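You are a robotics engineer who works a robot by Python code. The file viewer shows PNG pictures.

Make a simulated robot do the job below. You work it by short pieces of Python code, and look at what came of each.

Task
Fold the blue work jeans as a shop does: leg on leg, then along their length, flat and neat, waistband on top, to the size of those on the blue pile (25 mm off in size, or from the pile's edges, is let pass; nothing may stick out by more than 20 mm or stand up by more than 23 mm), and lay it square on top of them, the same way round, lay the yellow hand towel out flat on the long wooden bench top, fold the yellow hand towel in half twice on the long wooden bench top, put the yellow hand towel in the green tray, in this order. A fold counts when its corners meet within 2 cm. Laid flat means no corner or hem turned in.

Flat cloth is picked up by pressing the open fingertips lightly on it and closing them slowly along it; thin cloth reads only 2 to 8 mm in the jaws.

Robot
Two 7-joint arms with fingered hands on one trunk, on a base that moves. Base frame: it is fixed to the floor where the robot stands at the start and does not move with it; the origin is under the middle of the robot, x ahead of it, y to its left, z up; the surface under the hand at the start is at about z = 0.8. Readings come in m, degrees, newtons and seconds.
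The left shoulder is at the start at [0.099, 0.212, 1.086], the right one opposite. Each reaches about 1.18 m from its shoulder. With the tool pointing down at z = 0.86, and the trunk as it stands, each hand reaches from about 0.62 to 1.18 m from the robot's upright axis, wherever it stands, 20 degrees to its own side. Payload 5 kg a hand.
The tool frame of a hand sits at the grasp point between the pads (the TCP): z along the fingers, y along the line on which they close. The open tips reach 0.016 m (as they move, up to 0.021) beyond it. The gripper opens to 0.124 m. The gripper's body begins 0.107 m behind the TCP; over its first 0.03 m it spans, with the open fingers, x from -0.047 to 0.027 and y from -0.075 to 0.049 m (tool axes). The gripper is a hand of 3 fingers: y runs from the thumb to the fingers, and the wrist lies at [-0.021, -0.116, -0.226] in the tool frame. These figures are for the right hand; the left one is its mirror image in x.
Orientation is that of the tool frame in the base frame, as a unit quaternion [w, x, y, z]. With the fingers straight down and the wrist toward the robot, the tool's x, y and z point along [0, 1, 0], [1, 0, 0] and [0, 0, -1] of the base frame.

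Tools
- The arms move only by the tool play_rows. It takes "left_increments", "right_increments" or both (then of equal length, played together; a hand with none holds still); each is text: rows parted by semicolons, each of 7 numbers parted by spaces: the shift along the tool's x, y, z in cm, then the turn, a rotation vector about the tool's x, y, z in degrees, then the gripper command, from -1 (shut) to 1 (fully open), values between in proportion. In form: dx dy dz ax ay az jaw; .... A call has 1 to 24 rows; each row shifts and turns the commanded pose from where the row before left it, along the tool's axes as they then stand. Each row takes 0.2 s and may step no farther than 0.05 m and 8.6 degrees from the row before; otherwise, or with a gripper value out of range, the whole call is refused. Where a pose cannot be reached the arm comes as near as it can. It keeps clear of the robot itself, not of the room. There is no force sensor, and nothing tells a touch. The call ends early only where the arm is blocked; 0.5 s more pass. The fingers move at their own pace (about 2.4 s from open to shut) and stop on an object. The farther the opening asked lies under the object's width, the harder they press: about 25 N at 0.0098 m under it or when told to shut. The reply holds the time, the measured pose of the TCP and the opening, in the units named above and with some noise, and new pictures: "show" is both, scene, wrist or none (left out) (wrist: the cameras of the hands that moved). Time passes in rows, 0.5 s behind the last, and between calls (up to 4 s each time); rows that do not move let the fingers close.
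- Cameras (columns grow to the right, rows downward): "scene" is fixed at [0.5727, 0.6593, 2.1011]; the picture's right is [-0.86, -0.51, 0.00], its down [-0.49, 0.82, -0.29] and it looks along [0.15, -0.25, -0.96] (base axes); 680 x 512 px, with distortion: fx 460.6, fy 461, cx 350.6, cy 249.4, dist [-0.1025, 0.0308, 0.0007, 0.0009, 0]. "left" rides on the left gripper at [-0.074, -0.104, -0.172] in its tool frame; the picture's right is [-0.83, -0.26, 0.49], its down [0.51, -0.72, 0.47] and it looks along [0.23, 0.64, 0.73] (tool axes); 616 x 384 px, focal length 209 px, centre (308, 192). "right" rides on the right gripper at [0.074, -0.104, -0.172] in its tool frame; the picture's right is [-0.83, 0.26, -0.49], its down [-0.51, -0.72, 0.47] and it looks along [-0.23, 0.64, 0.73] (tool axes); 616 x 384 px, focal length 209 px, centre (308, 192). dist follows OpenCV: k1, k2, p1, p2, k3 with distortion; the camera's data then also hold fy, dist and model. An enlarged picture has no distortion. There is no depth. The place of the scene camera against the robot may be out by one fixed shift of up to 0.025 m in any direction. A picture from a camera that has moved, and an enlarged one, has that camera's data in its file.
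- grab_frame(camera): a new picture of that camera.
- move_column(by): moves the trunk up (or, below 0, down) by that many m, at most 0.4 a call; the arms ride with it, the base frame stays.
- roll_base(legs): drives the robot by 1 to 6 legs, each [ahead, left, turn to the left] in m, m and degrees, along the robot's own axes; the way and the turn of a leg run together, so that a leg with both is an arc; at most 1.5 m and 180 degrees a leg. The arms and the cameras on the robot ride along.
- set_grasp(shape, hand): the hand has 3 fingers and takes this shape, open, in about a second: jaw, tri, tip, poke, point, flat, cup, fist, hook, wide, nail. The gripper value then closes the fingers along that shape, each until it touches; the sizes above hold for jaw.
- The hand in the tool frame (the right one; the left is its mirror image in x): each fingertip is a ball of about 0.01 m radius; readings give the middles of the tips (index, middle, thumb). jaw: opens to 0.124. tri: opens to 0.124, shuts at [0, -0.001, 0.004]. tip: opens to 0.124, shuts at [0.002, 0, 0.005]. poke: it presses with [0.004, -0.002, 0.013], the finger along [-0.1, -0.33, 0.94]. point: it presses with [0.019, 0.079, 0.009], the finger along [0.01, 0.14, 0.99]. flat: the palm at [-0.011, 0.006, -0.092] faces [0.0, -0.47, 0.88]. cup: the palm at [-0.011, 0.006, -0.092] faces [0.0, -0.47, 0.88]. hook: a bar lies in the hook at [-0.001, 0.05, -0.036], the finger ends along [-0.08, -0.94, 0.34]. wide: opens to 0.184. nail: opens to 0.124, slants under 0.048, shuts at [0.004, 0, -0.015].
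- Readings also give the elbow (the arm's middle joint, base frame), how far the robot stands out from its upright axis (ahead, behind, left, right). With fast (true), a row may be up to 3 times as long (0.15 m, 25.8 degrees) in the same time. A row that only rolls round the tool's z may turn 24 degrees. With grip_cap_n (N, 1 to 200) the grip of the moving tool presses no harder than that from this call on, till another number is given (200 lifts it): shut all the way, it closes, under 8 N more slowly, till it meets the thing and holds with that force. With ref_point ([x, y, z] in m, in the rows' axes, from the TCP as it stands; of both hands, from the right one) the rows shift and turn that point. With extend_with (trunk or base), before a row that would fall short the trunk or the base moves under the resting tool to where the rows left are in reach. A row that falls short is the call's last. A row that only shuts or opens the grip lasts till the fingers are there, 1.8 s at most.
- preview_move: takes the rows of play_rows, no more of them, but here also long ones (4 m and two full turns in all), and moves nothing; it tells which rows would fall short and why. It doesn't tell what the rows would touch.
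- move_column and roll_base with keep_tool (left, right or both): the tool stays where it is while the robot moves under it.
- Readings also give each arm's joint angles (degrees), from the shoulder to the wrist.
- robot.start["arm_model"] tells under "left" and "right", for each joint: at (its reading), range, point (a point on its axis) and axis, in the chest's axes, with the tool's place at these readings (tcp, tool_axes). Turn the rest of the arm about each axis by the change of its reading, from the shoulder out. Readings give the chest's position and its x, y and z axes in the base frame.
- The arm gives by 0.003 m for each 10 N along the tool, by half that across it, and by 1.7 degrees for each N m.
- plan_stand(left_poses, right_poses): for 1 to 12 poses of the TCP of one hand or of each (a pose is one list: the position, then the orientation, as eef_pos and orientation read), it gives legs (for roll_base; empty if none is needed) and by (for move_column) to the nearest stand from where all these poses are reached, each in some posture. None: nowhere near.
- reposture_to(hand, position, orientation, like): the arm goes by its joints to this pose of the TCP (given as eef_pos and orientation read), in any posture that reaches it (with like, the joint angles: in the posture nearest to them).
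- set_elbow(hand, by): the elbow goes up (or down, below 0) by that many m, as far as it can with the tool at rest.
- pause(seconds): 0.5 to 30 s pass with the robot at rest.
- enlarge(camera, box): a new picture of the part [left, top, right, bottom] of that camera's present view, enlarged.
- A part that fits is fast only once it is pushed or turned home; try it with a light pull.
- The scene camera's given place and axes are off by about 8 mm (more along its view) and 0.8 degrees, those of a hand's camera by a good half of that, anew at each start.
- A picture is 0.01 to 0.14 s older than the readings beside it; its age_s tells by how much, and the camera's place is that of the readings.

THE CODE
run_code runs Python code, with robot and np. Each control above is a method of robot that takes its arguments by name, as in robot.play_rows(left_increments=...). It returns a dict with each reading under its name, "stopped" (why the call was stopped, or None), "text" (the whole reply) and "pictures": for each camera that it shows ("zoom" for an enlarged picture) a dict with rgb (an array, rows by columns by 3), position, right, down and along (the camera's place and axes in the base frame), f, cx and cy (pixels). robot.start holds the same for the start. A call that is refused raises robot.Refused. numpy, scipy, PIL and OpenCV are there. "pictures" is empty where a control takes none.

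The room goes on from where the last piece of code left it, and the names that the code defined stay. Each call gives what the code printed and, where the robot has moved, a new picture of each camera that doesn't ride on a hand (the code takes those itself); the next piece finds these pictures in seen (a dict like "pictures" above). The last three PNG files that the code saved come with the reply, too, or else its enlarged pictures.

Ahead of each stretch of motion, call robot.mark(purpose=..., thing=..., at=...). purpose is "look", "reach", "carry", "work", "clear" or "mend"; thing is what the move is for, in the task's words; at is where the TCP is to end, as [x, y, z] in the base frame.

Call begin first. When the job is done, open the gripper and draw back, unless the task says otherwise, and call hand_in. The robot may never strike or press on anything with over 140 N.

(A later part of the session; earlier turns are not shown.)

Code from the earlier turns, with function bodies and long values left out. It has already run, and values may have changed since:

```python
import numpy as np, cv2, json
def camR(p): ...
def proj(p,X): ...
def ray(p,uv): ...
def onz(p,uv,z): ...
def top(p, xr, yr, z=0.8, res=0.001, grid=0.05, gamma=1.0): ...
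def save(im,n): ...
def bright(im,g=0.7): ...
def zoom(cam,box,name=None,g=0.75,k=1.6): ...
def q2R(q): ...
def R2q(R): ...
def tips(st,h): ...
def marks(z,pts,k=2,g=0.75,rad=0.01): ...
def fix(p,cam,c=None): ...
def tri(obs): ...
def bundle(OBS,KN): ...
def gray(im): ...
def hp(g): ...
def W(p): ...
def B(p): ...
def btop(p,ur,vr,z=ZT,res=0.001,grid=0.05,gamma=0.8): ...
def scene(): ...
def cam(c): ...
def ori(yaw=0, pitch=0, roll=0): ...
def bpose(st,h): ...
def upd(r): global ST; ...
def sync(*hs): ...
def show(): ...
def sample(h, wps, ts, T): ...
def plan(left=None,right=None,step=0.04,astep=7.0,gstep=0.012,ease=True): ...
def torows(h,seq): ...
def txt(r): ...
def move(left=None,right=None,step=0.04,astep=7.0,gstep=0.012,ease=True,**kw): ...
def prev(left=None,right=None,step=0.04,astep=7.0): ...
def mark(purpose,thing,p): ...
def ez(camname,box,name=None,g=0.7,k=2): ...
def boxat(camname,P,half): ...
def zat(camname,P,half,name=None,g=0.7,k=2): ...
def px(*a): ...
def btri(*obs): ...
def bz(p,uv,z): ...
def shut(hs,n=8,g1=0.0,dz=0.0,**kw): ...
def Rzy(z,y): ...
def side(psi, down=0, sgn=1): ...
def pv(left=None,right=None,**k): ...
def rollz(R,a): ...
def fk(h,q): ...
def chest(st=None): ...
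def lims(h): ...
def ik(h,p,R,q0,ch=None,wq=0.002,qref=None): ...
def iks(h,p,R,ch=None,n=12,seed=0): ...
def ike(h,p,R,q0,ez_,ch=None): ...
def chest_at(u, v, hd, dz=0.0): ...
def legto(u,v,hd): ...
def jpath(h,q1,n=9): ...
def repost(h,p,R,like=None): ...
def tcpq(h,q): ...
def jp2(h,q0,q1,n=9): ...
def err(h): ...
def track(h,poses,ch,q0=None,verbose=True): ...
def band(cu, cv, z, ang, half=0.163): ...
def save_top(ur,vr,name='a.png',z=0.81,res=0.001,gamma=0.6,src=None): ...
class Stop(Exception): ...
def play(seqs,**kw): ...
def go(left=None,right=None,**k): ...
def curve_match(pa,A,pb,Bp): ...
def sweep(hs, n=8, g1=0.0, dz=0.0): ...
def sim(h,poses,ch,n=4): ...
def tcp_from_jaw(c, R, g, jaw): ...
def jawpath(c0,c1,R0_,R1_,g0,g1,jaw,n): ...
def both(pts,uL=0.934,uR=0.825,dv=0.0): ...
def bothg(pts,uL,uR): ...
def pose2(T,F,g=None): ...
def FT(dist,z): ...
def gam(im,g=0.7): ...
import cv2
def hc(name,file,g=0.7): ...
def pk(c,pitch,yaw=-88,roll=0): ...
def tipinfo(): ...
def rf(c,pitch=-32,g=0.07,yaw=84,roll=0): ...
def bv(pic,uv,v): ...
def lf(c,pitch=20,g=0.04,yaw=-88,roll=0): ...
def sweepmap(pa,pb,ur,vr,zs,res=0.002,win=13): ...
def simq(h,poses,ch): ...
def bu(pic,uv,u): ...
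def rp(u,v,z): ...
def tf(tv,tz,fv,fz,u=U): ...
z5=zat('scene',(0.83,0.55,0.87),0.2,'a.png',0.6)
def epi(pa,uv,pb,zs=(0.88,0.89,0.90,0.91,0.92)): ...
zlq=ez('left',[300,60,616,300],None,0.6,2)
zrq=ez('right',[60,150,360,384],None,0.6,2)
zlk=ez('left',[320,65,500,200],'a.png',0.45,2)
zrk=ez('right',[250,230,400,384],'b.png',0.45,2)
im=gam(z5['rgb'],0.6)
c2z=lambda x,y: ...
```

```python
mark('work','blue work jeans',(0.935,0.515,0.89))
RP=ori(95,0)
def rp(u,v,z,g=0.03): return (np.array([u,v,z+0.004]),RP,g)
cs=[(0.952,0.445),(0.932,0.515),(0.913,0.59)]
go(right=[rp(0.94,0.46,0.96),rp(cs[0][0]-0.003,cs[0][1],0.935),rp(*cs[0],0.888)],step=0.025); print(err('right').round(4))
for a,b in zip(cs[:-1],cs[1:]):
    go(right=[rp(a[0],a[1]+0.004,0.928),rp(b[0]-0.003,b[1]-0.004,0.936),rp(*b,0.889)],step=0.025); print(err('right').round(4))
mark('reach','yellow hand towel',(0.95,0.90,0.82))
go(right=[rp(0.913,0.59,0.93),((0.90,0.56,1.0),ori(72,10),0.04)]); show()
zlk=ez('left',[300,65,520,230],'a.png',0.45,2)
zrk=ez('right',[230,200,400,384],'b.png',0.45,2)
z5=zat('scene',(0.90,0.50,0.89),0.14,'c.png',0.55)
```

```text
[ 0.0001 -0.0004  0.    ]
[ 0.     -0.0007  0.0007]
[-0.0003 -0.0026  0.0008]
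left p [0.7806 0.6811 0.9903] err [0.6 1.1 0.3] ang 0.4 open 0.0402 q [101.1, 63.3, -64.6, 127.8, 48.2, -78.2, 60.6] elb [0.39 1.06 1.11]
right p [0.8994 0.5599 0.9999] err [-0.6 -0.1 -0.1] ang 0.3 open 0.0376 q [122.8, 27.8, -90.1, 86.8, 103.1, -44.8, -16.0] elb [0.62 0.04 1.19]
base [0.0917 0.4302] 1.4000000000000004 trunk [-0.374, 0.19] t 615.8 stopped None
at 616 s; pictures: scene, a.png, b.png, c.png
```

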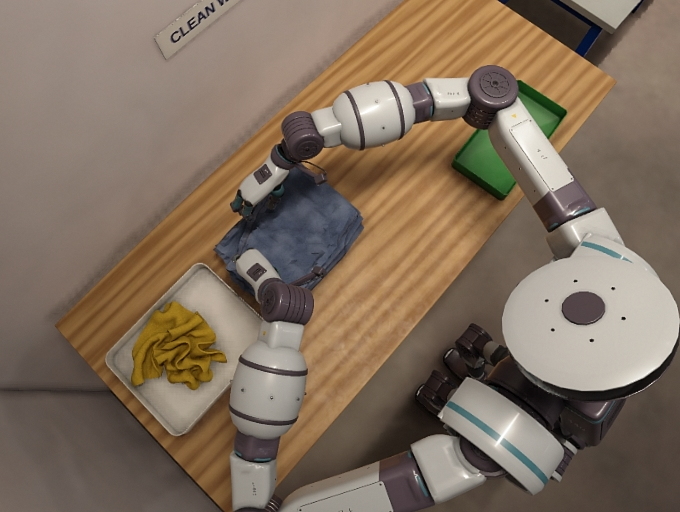

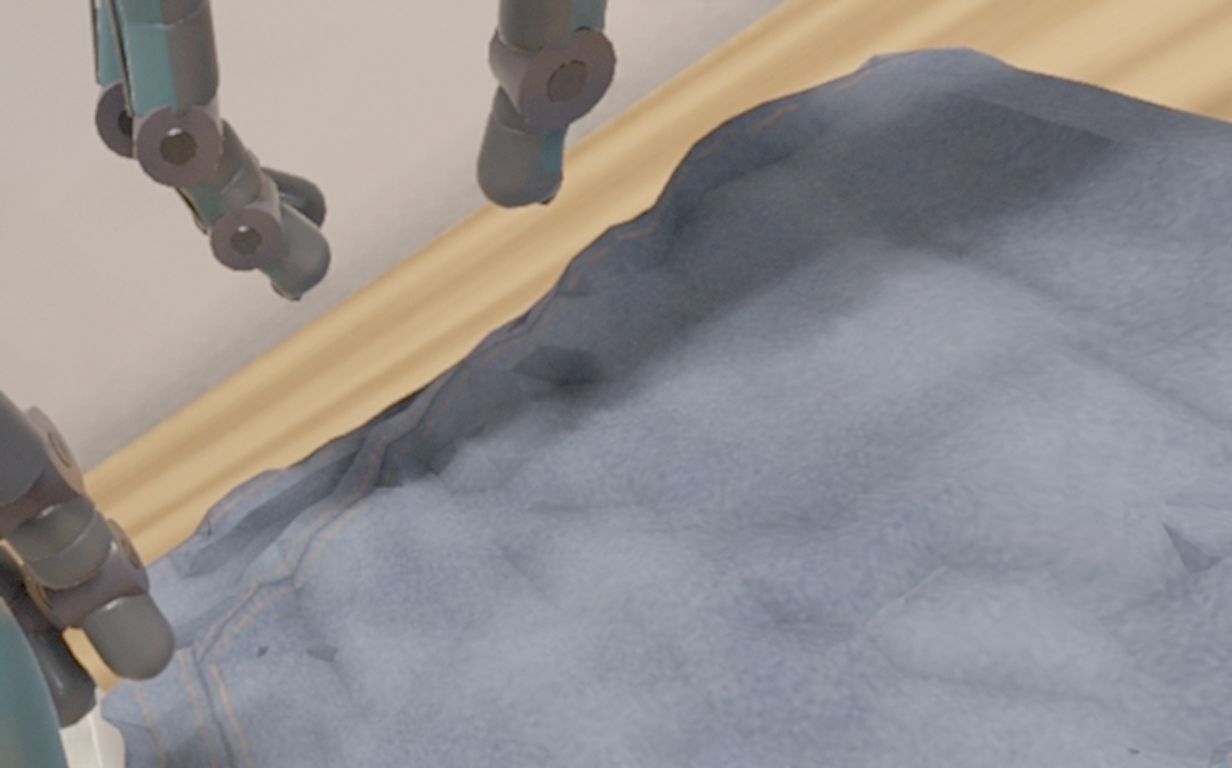

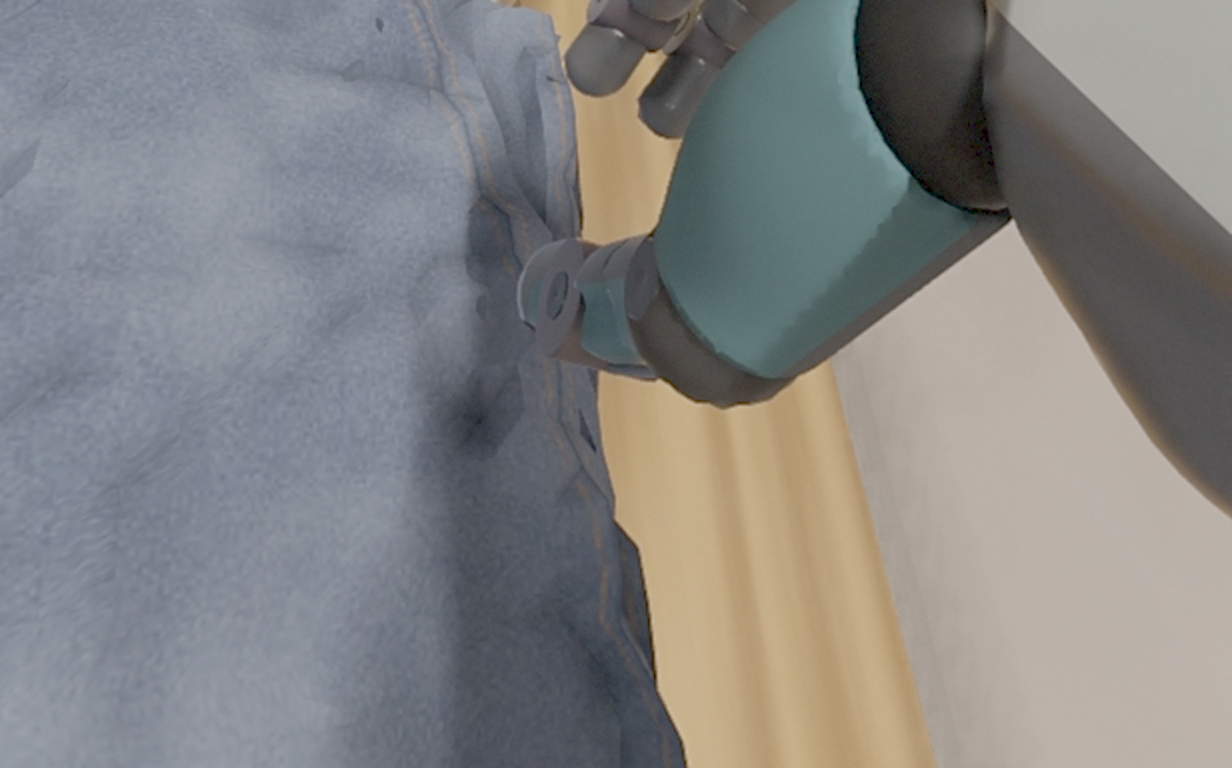

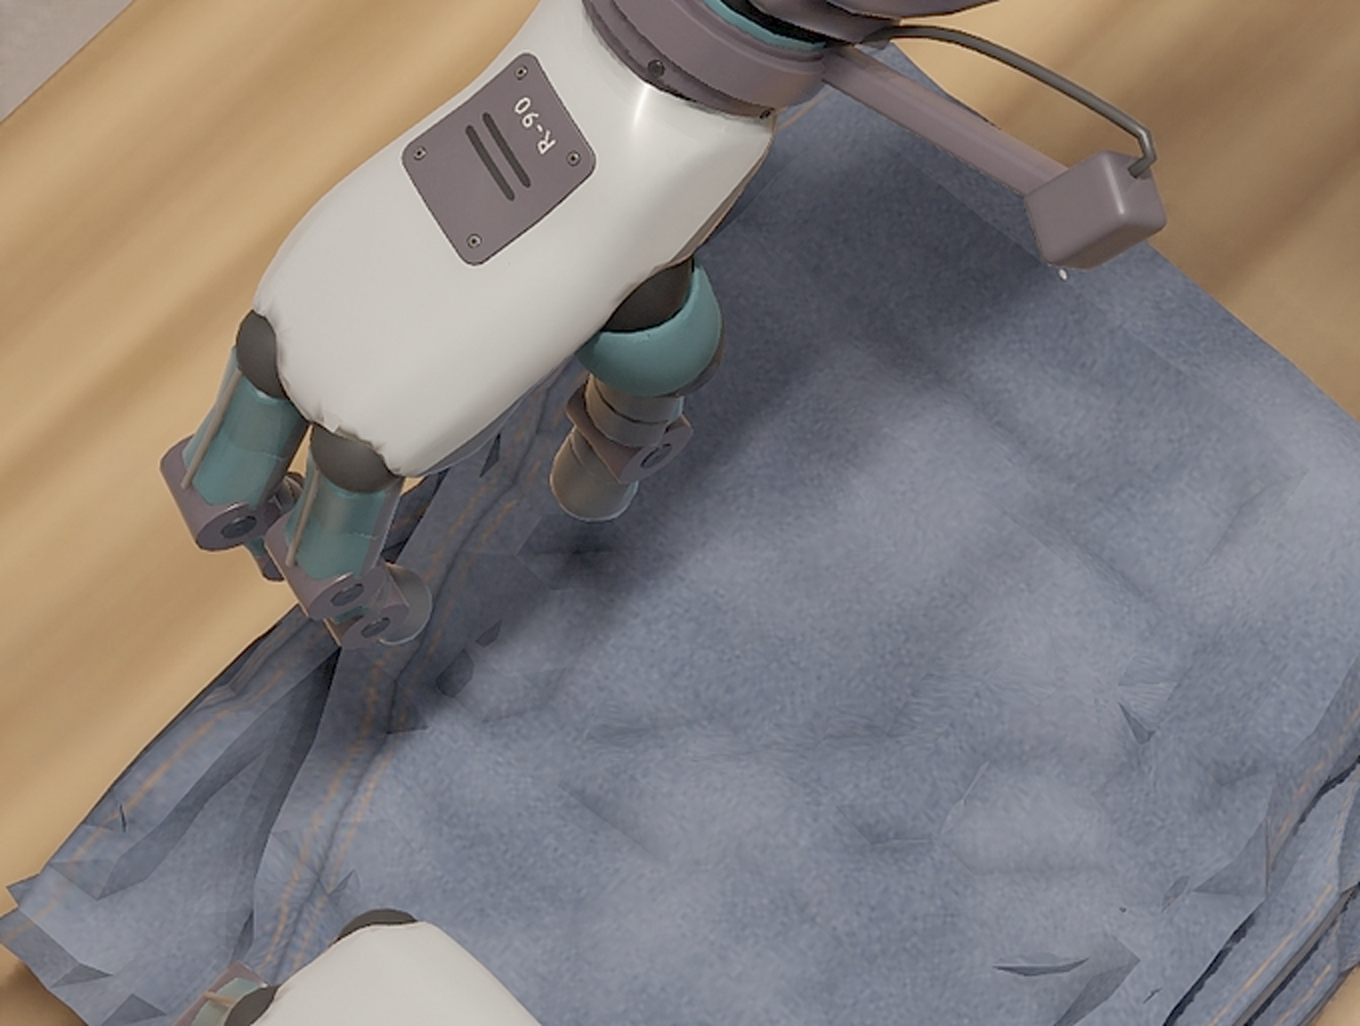

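```python
print('kink',btri((zlk,(655,230)),(zrk,(603,622))))
print('k',btri((zlk,(555,293)),(zrk,(585,470))))
print('peak',btri((zlk,(378,487)),(zrk,(483,198)),(z5,(388,735))))
print('tri',btri((zlk,(293,580)),(zrk,(443,92))))
print('mark',btri((zlk,(262,651)),(zrk,(380,24))))
zrk2=ez('right',[270,290,400,384],'b.png',0.45,2)
print(zrk2['rgb'].shape)
for uv in [(700,155),(770,120),(860,72)]:
    print(uv); 
    for e in epi(zlk,uv,zrk2,(0.89,0.90,0.91,0.92)): print('   ',e)
```

```text
kink (array([0.9405, 0.4782, 0.9103]), [array([-2., -0.]), array([-2.,  2.])])
k (array([0.9394, 0.5147, 0.9108]), [array([1., 0.]), array([ 1., -1.])])
peak (array([0.9134, 0.6005, 0.9007]), [array([-0.,  1.]), array([ 2., -0.]), array([2., 1.])])
tri (array([0.8983, 0.6422, 0.898 ]), [array([1., 1.]), array([ 1., -1.])])
mark (array([0.87  , 0.6608, 0.9048]), [array([2., 1.]), array([ 2., -1.])])
(384, 616, 3)
(700, 155)
    (0.89, [0.988, 0.434], [664.0, 879.0])
    (0.9, [0.975, 0.441], [624.0, 825.0])
    (0.91, [0.962, 0.448], [581.0, 767.0])
    (0.92, [0.948, 0.455], [535.0, 705.0])
(770, 120)
    (0.89, [0.983, 0.411], [667.0, 1139.0])
    (0.9, [0.97, 0.418], [624.0, 1079.0])
    (0.91, [0.957, 0.426], [577.0, 1014.0])
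    (0.92, [0.944, 0.434], [528.0, 945.0])
(860, 72)
    (0.89, [0.978, 0.381], [682.0, 1528.0])
    (0.9, [0.965, 0.39], [634.0, 1458.0])
    (0.91, [0.952, 0.399], [583.0, 1383.0])
    (0.92, [0.939, 0.408], [528.0, 1303.0])
at 616 s; pictures: b.png
```

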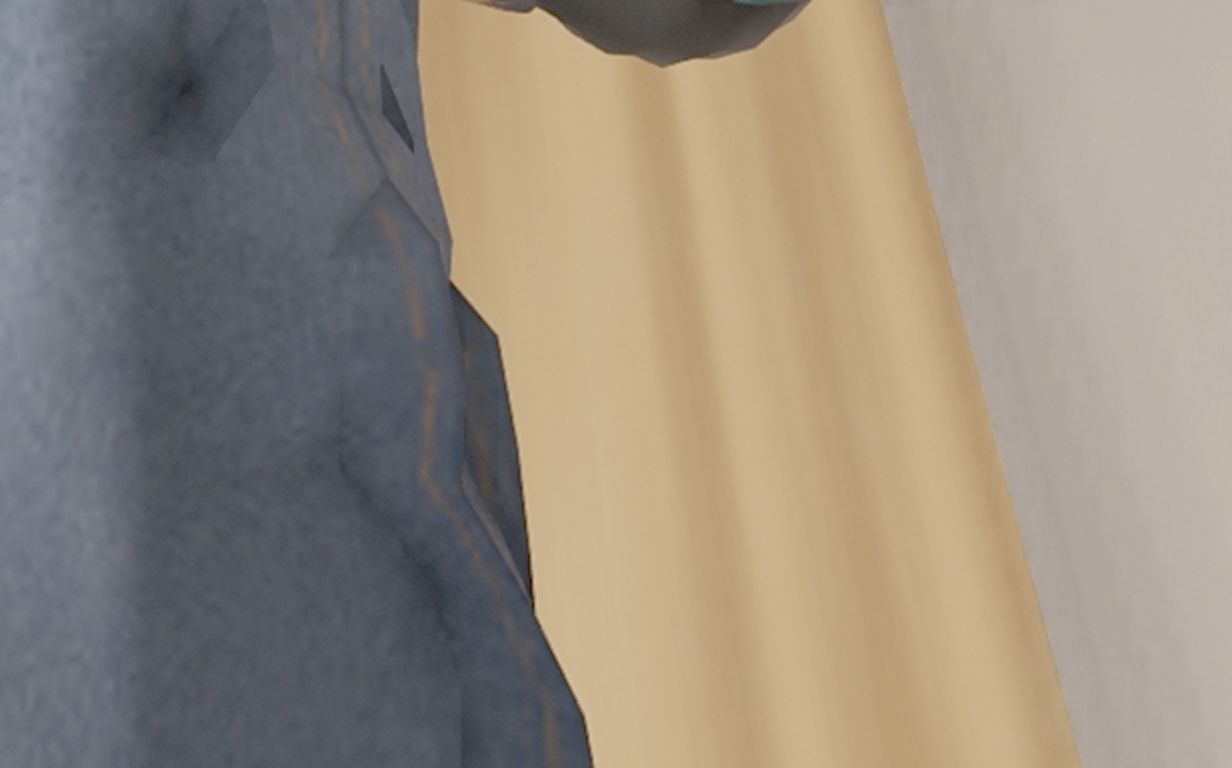

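```python
mark('work','blue work jeans',(0.95,0.465,0.88))
cs=[(0.936,0.527),(0.944,0.487),(0.956,0.447),(0.957,0.407)]
go(right=[rp(0.925,0.535,0.95,0.012),rp(cs[0][0]-0.004,cs[0][1],0.925,0.002),rp(cs[0][0]+0.002,cs[0][1],0.877,0.002)],step=0.02); print(err('right').round(4))
for a,b in zip(cs[:-1],cs[1:]):
    go(right=[rp(a[0]+0.002,a[1]-0.004,0.922,0.002),rp(b[0]-0.004,b[1]+0.002,0.928,0.002),rp(b[0]+0.002,b[1],0.877,0.002)],step=0.025); print(err('right').round(4))
mark('reach','yellow hand towel',(0.95,0.90,0.82))
go(right=[rp(0.957,0.41,0.93,0.005),((0.905,0.52,1.0),ori(72,10),0.04)]); show()
zlk=ez('left',[300,65,520,230],'a.png',0.45,2)
zrk=ez('right',[230,200,400,384],'b.png',0.45,2)
```

```text
[-0.0019  0.0007  0.0055]
[-0.0008 -0.0028  0.0047]
[-0.0016  0.0003  0.001 ]
[-0.0005 -0.0006  0.0016]
left p [0.7806 0.6802 0.9896] err [ 0.6  0.2 -0.4] ang 0.3 open 0.0402 q [102.4, 63.5, -65.3, 127.9, 48.7, -78.2, 60.8] elb [0.39 1.06 1.11]
right p [0.904  0.5177 1.0019] err [-1.  -2.3  1.9] ang 0.1 open 0.0196 q [122.7, 31.5, -89.0, 87.7, 105.4, -46.7, -19.7] elb [0.61 0.01 1.19]
base [0.0917 0.4302] 1.4000000000000004 trunk [-0.374, 0.19] t 625.9 stopped None
at 626 s; pictures: scene, a.png, b.png
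```

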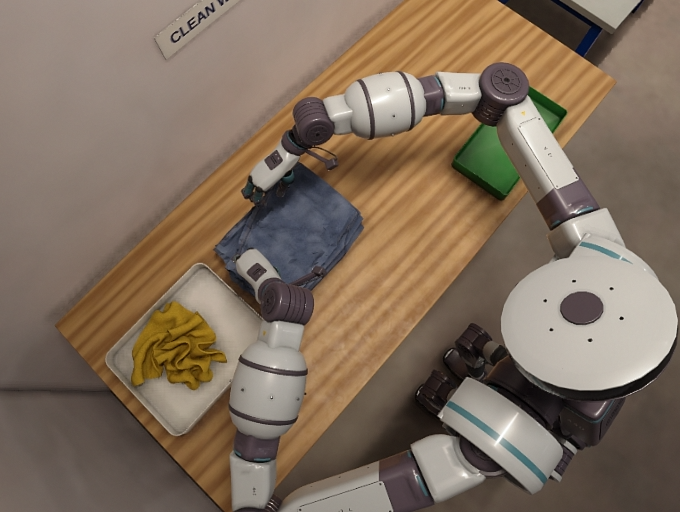

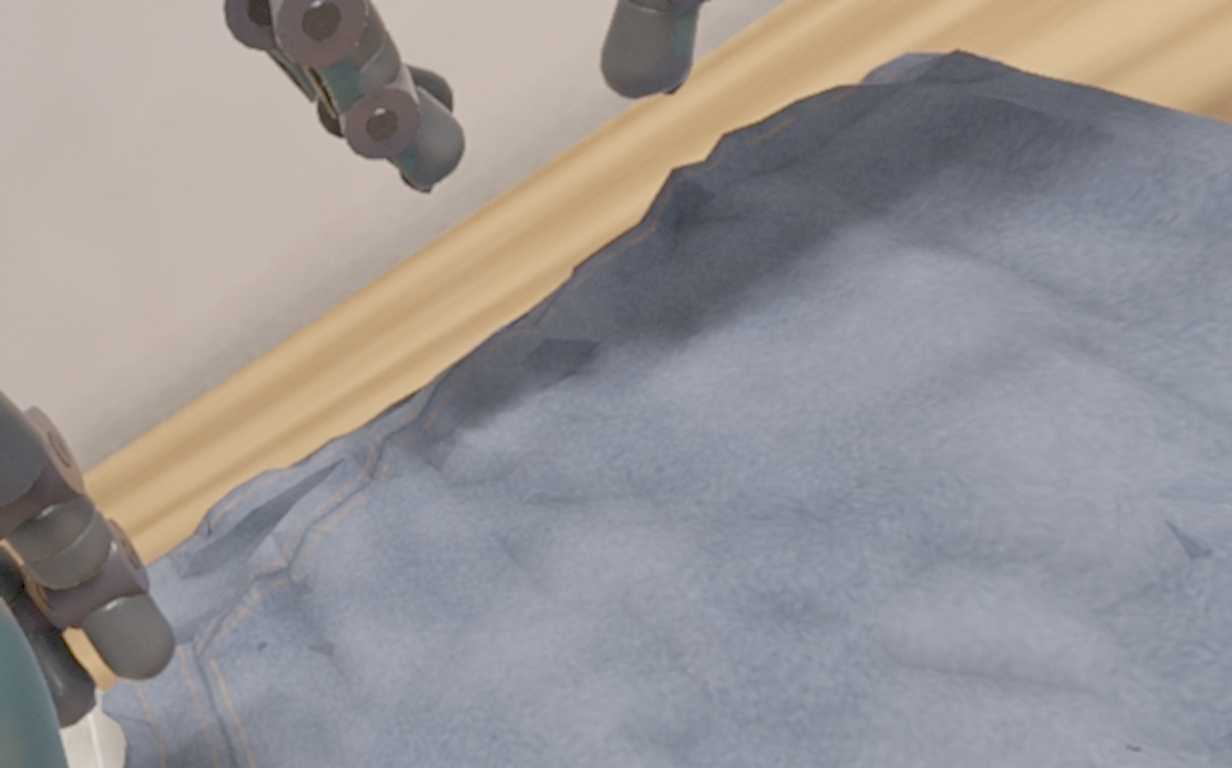

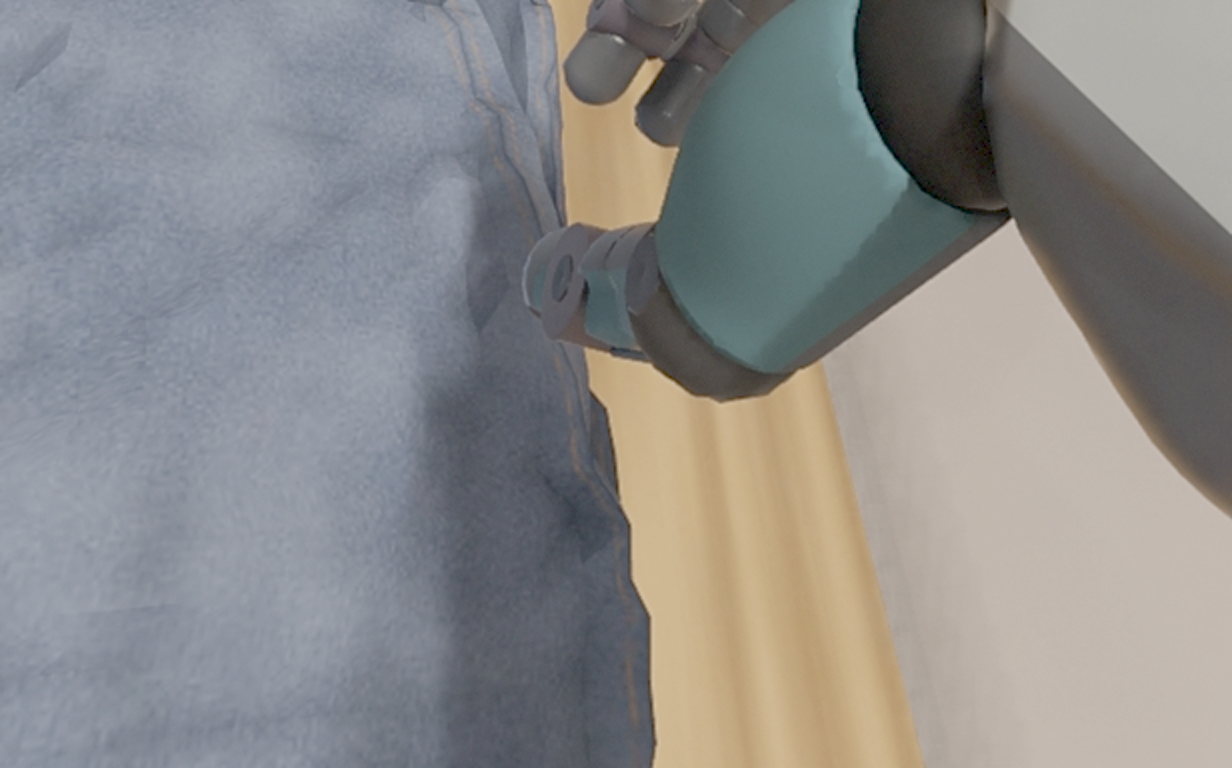

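```python
print('kink',btri((zlk,(655,228)),(zrk,(578,472))))
print('v1',btri((zlk,(673,171)),(zrk,(630,525))))
print('v2',btri((zlk,(722,135)),(zrk,(650,612))))
print('v3',btri((zlk,(705,160)),(zrk,(631,578))))
print('facet',btri((zlk,(598,343)),(zrk,(480,333))))
print('peak',btri((zlk,(368,475)),(zrk,(470,105))))
zrq=ez('right',[60,150,360,384],None,0.6,2); zlq=ez('left',[300,60,616,300],None,0.6,2)
us,vs,H,C=sweepmap(zlq,zrq,(0.70,0.98),(0.35,0.73),np.arange(0.866,0.925,0.002),win=9)
print('v   ',' '.join('%3d'%round(v*100) for v in vs[5::10]))
for i in range(5,len(us),10): print('%.2f'%us[i],' '.join(('%3d'%round((H[i,j]-0.8)*1000) if C[i,j]>0.6 else '  .') for j in range(5,len(vs),10)))
```

```text
kink (array([0.9497, 0.4728, 0.9025]), [array([1., 0.]), array([ 1., -1.])])
v1 (array([0.961 , 0.4575, 0.9108]), [array([1., 0.]), array([ 1., -0.])])
v2 (array([0.9661, 0.4367, 0.9086]), [array([0., 0.]), array([ 0., -0.])])
v3 (array([0.9631, 0.4453, 0.9055]), [array([1., 0.]), array([ 1., -1.])])
facet (array([0.9196, 0.5129, 0.8976]), [array([2., 1.]), array([ 1., -1.])])
peak (array([0.9179, 0.599 , 0.9002]), [array([9., 5.]), array([ 8., -6.])])
v     72  70  68  66  64  62  60  58  56  54  52  50  48  46  44  42  40  38  36
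0.97 118   .   . 118   .  72  90  92   .   .   .  92  92 110 108   .   .   .   .
0.95   .   .   .  96 124   .   .  94   .   .   .  94  94  96 110   .   .   .   .
0.93   .   .  88  96 100 104   .  98  98  98  98  96  96  96   .   .   .   .   .
0.91   .   .   .   . 102 104 100  96  98 100  96  94  94  92  68  66   .   .   .
0.89   .   .   . 100  96  96  94  92  94  96  94  94  94  92  70  68   .   .   .
0.87  98  98 100 102  92  92  92  92  92  94  94  96  96  96   .  72   .   .   .
0.85  96  98 100  98  92  94  94  92  94  94  94  96  98  98   . 108   .   .   .
0.83   .  98  96  96  92  94  96  96  96  94  94  96  98  96   . 112   .   .   .
0.81   .   .  92  96  94  94  96  96  94  94  94  94  96  96   .   .   .   .   .
0.79   .   .  88  86  88  88  88  90  90  94  90  90  90   .   .   .   .   .   .
0.77   .  78  86 102   .  84  84  84  84  88  88  88  88   .   .   .   .   .   .
0.75   .   .  94 102 110   .   .  78  82  82  86  88  88  90  94   .   .   .   .
0.73  84  92   .   . 116 124   .   .  86  88  88   . 124  66  68   . 108 124   .
0.71  90 100 108 116   .   .  98   .   .   .   .  74  76  70  66  66 108 122   .
at 626 s; pictures: 1185_zoom.png, 1186_zoom.png
```

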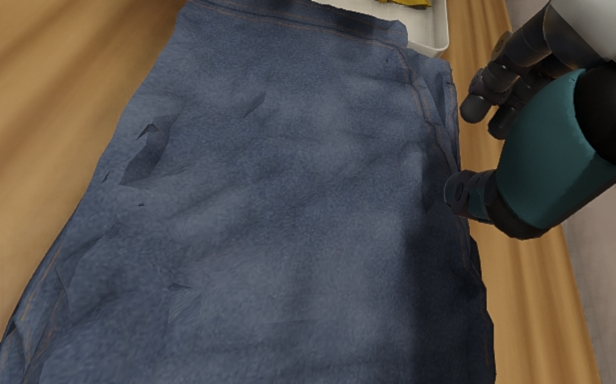

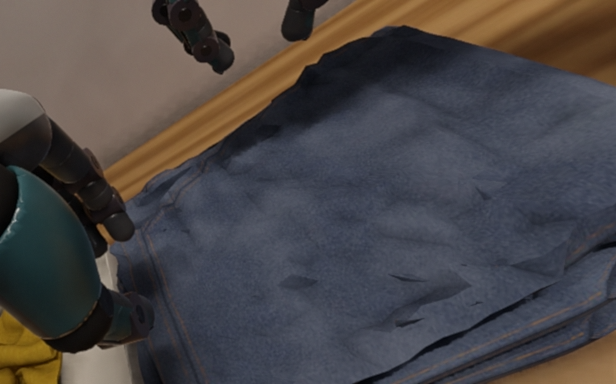

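```python
mark('work','blue work jeans',(0.965,0.447,0.875))
go(right=[rp(0.955,0.455,0.945,0.004),rp(0.962,0.448,0.92,0.002),rp(0.968,0.447,0.871,0.002)],step=0.025); print(err('right').round(4))
mark('reach','yellow hand towel',(0.95,0.90,0.82))
go(right=[rp(0.966,0.45,0.93,0.005),((0.905,0.52,1.0),ori(72,10),0.04)]); show()
zlk=ez('left',[300,65,520,230],'a.png',0.45,2)
zrk=ez('right',[230,200,400,384],'b.png',0.45,2)
```

```text
[-0.0008  0.0003  0.0072]
left p [0.7815 0.6808 0.9904] err [1.5 0.8 0.4] ang 0.5 open 0.0402 q [101.9, 63.5, -65.6, 127.8, 48.3, -77.9, 60.9] elb [0.39 1.06 1.12]
right p [0.9036 0.5182 1.0004] err [-1.4 -1.8  0.4] ang 0.4 open 0.0292 q [122.2, 31.5, -89.1, 87.7, 105.2, -46.5, -20.0] elb [0.61 0.01 1.19]
base [0.0917 0.4302] 1.4000000000000004 trunk [-0.374, 0.19] t 630.2 stopped None
at 630 s; pictures: scene, a.png, b.png
```

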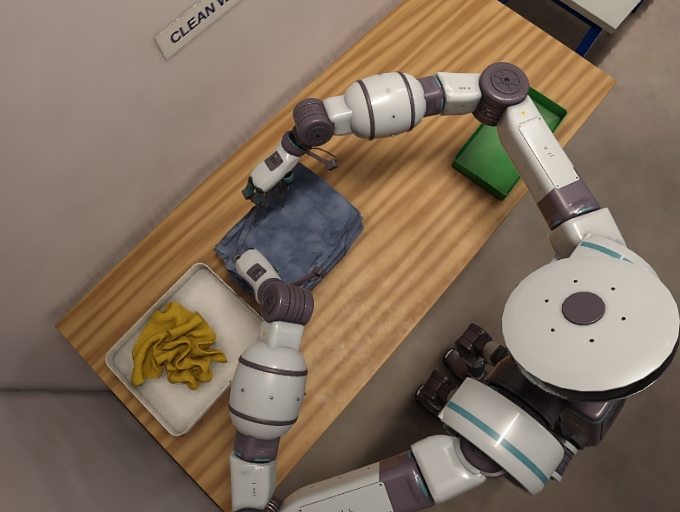

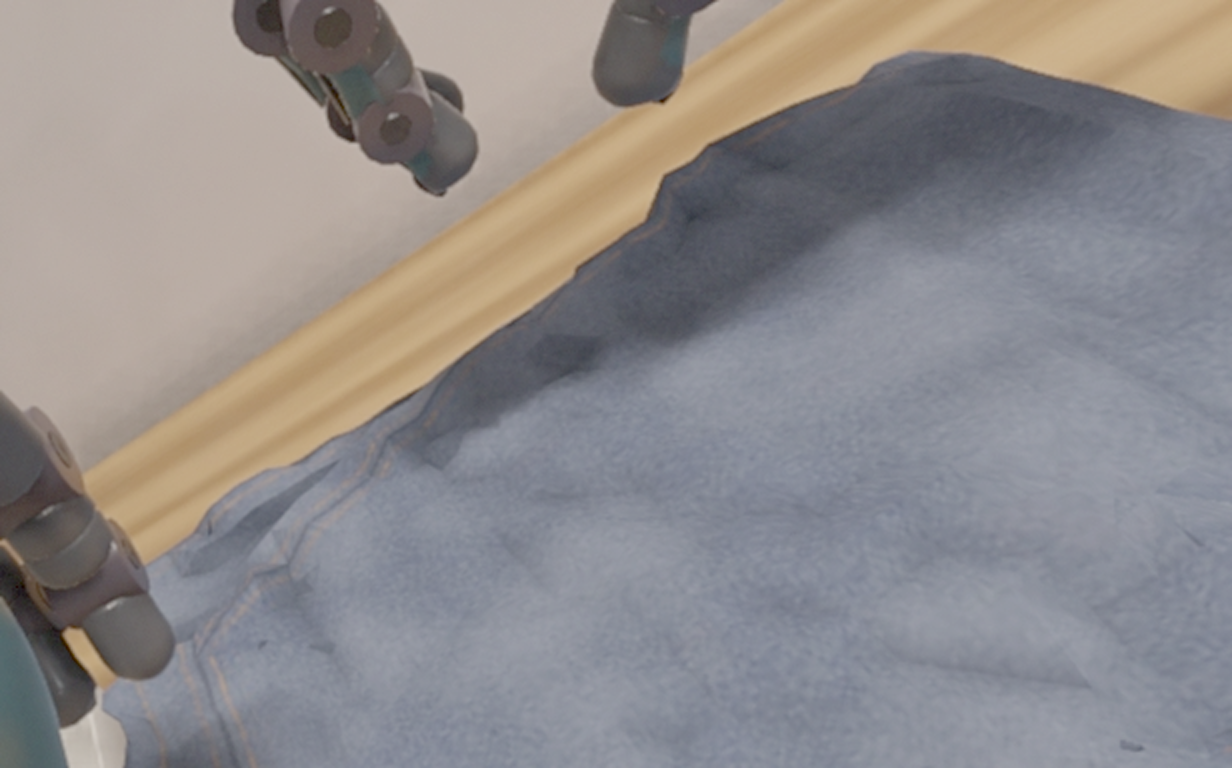

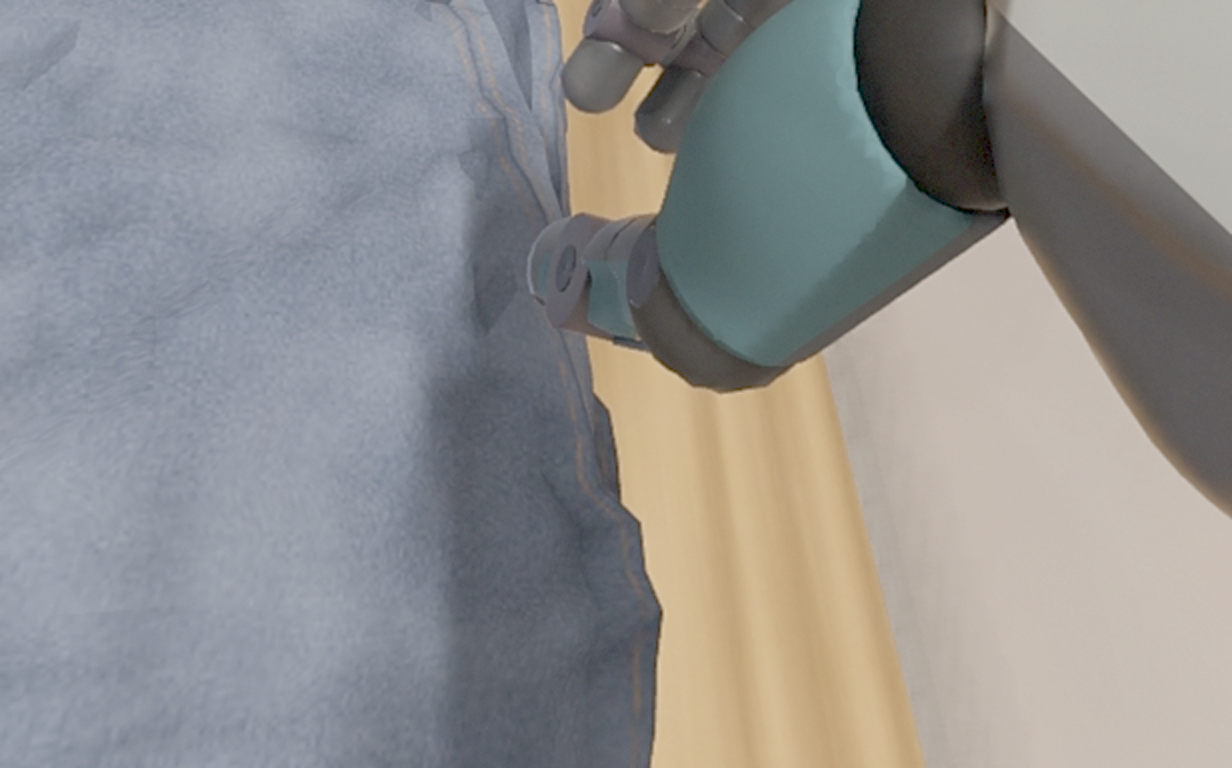

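```python
show()
zt=zat('scene',[0.84,0.95,0.82],0.22,'zt.png',1.0)
```

```text
left p [0.7815 0.6808 0.9904] err [1.5 0.8 0.4] ang 0.5 open 0.0402 q [101.9, 63.5, -65.6, 127.8, 48.3, -77.9, 60.9] elb [0.39 1.06 1.12]
right p [0.9036 0.5182 1.0004] err [-1.4 -1.8  0.4] ang 0.4 open 0.0292 q [122.2, 31.5, -89.1, 87.7, 105.2, -46.5, -20.0] elb [0.61 0.01 1.19]
base [0.0917 0.4302] 1.4000000000000004 trunk [-0.374, 0.19] t 630.2 stopped None
at 630 s; pictures: zt.png
```

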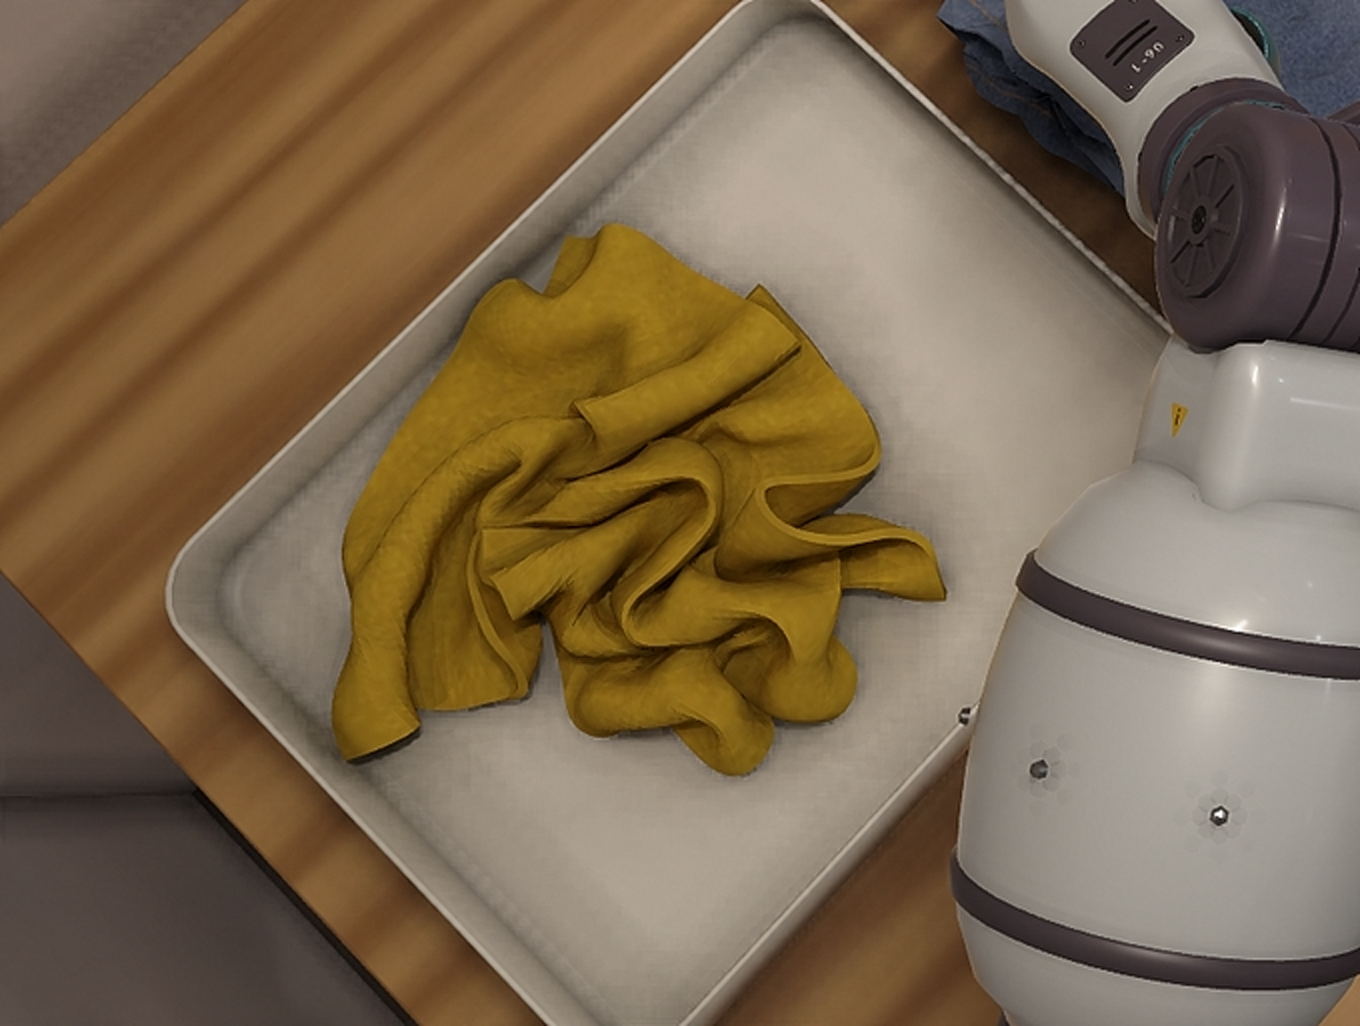

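```python
mark('reach','yellow hand towel',[0.728,0.906,0.82])
upd(robot.roll_base(legs=[legto(0.11,0.49,16)])); sync(); show()
pl=hc('left','l.png',0.9); pr=hc('right','r.png',0.9)
```

```text
left p [0.7114 0.9091 0.99  ] err [0. 0. 0.] ang 0.0 open 0.0402 q [101.9, 63.5, -65.6, 127.8, 48.3, -77.8, 60.9] elb [0.24 1.18 1.12]
right p [0.8724 0.7825 0.999 ] err [0. 0. 0.] ang 0.0 open 0.0411 q [122.1, 31.5, -89.0, 87.6, 105.4, -46.5, -20.3] elb [0.72 0.22 1.19]
base [0.107  0.4903] 16.3 trunk [-0.376, 0.187] t 632.0 stopped None
at 632 s; pictures: scene, l.png, r.png
```

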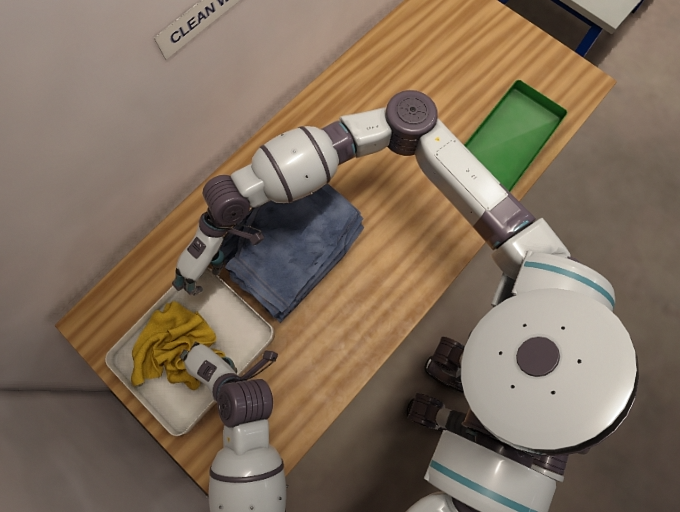

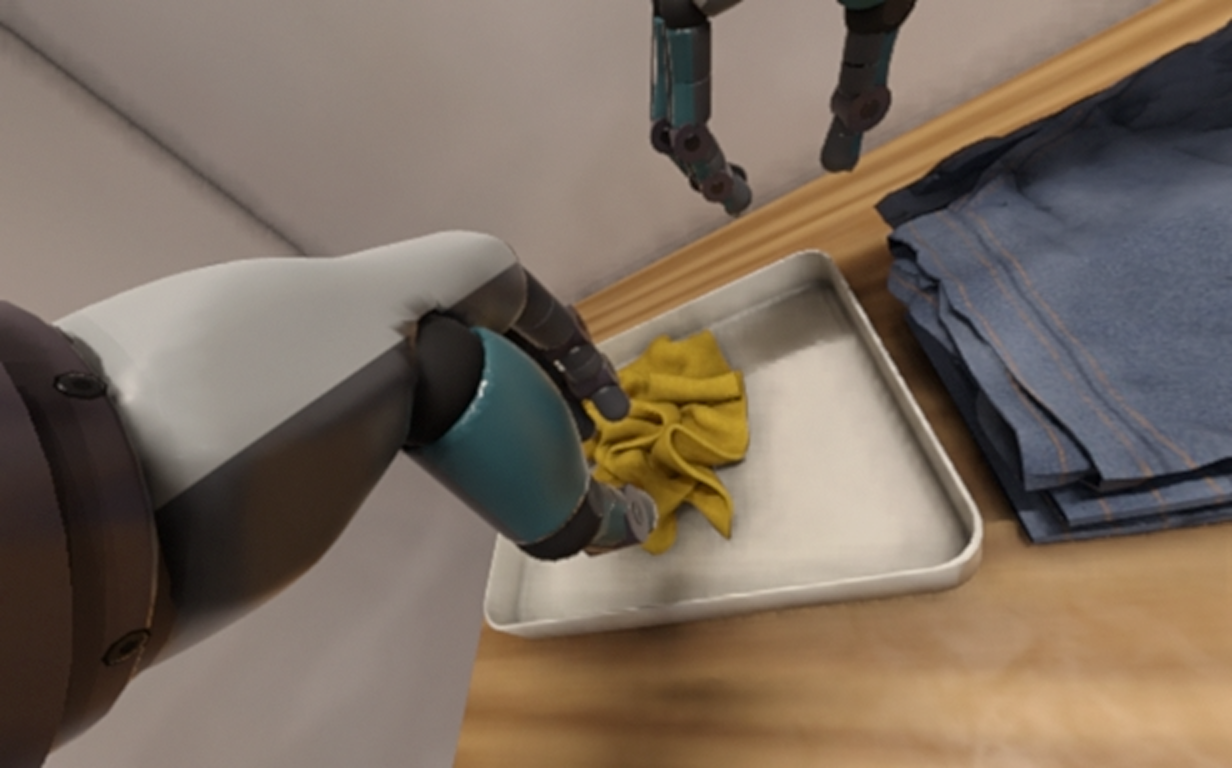

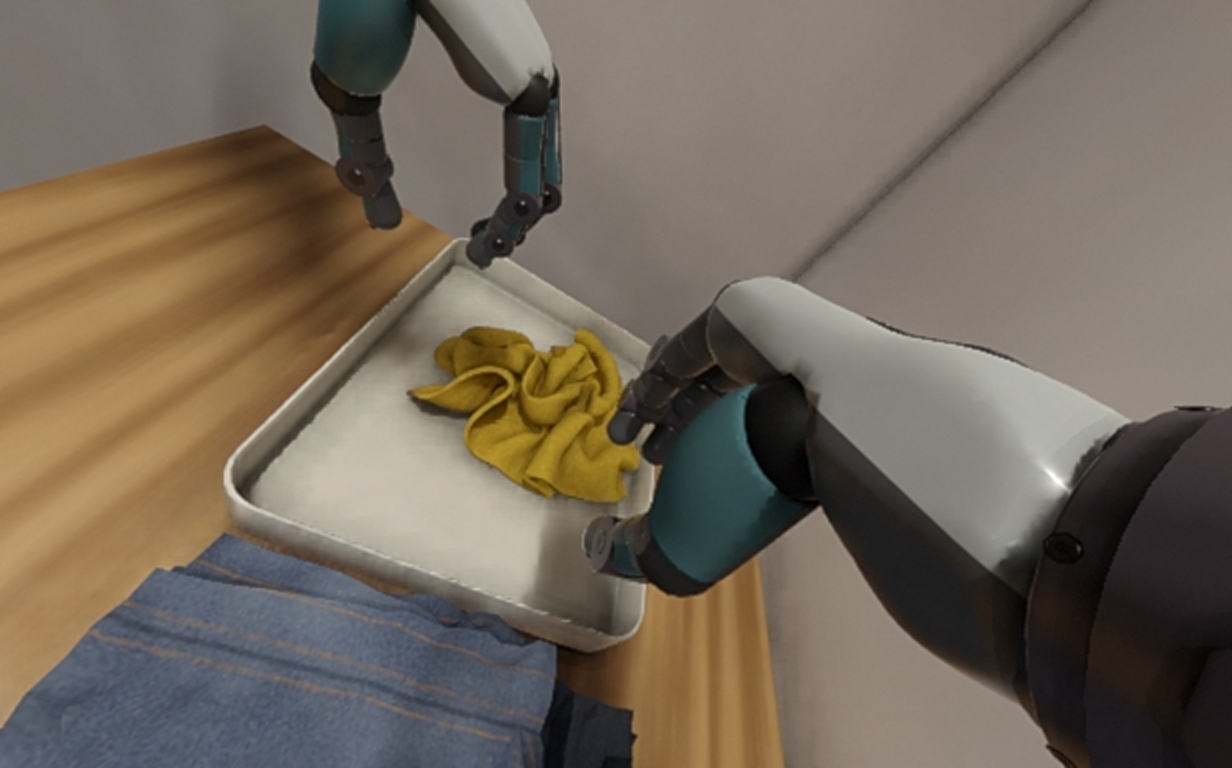

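```python
zl=zat('left',[0.84,0.92,0.82],0.16,'zl.png',0.8)
zr=zat('right',[0.84,0.92,0.82],0.17,'zr.png',0.8)
zs=zat('scene',[0.86,0.93,0.82],0.16,'zs.png',0.9)
```

```text
at 632 s; pictures: zl.png, zr.png, zs.png
```

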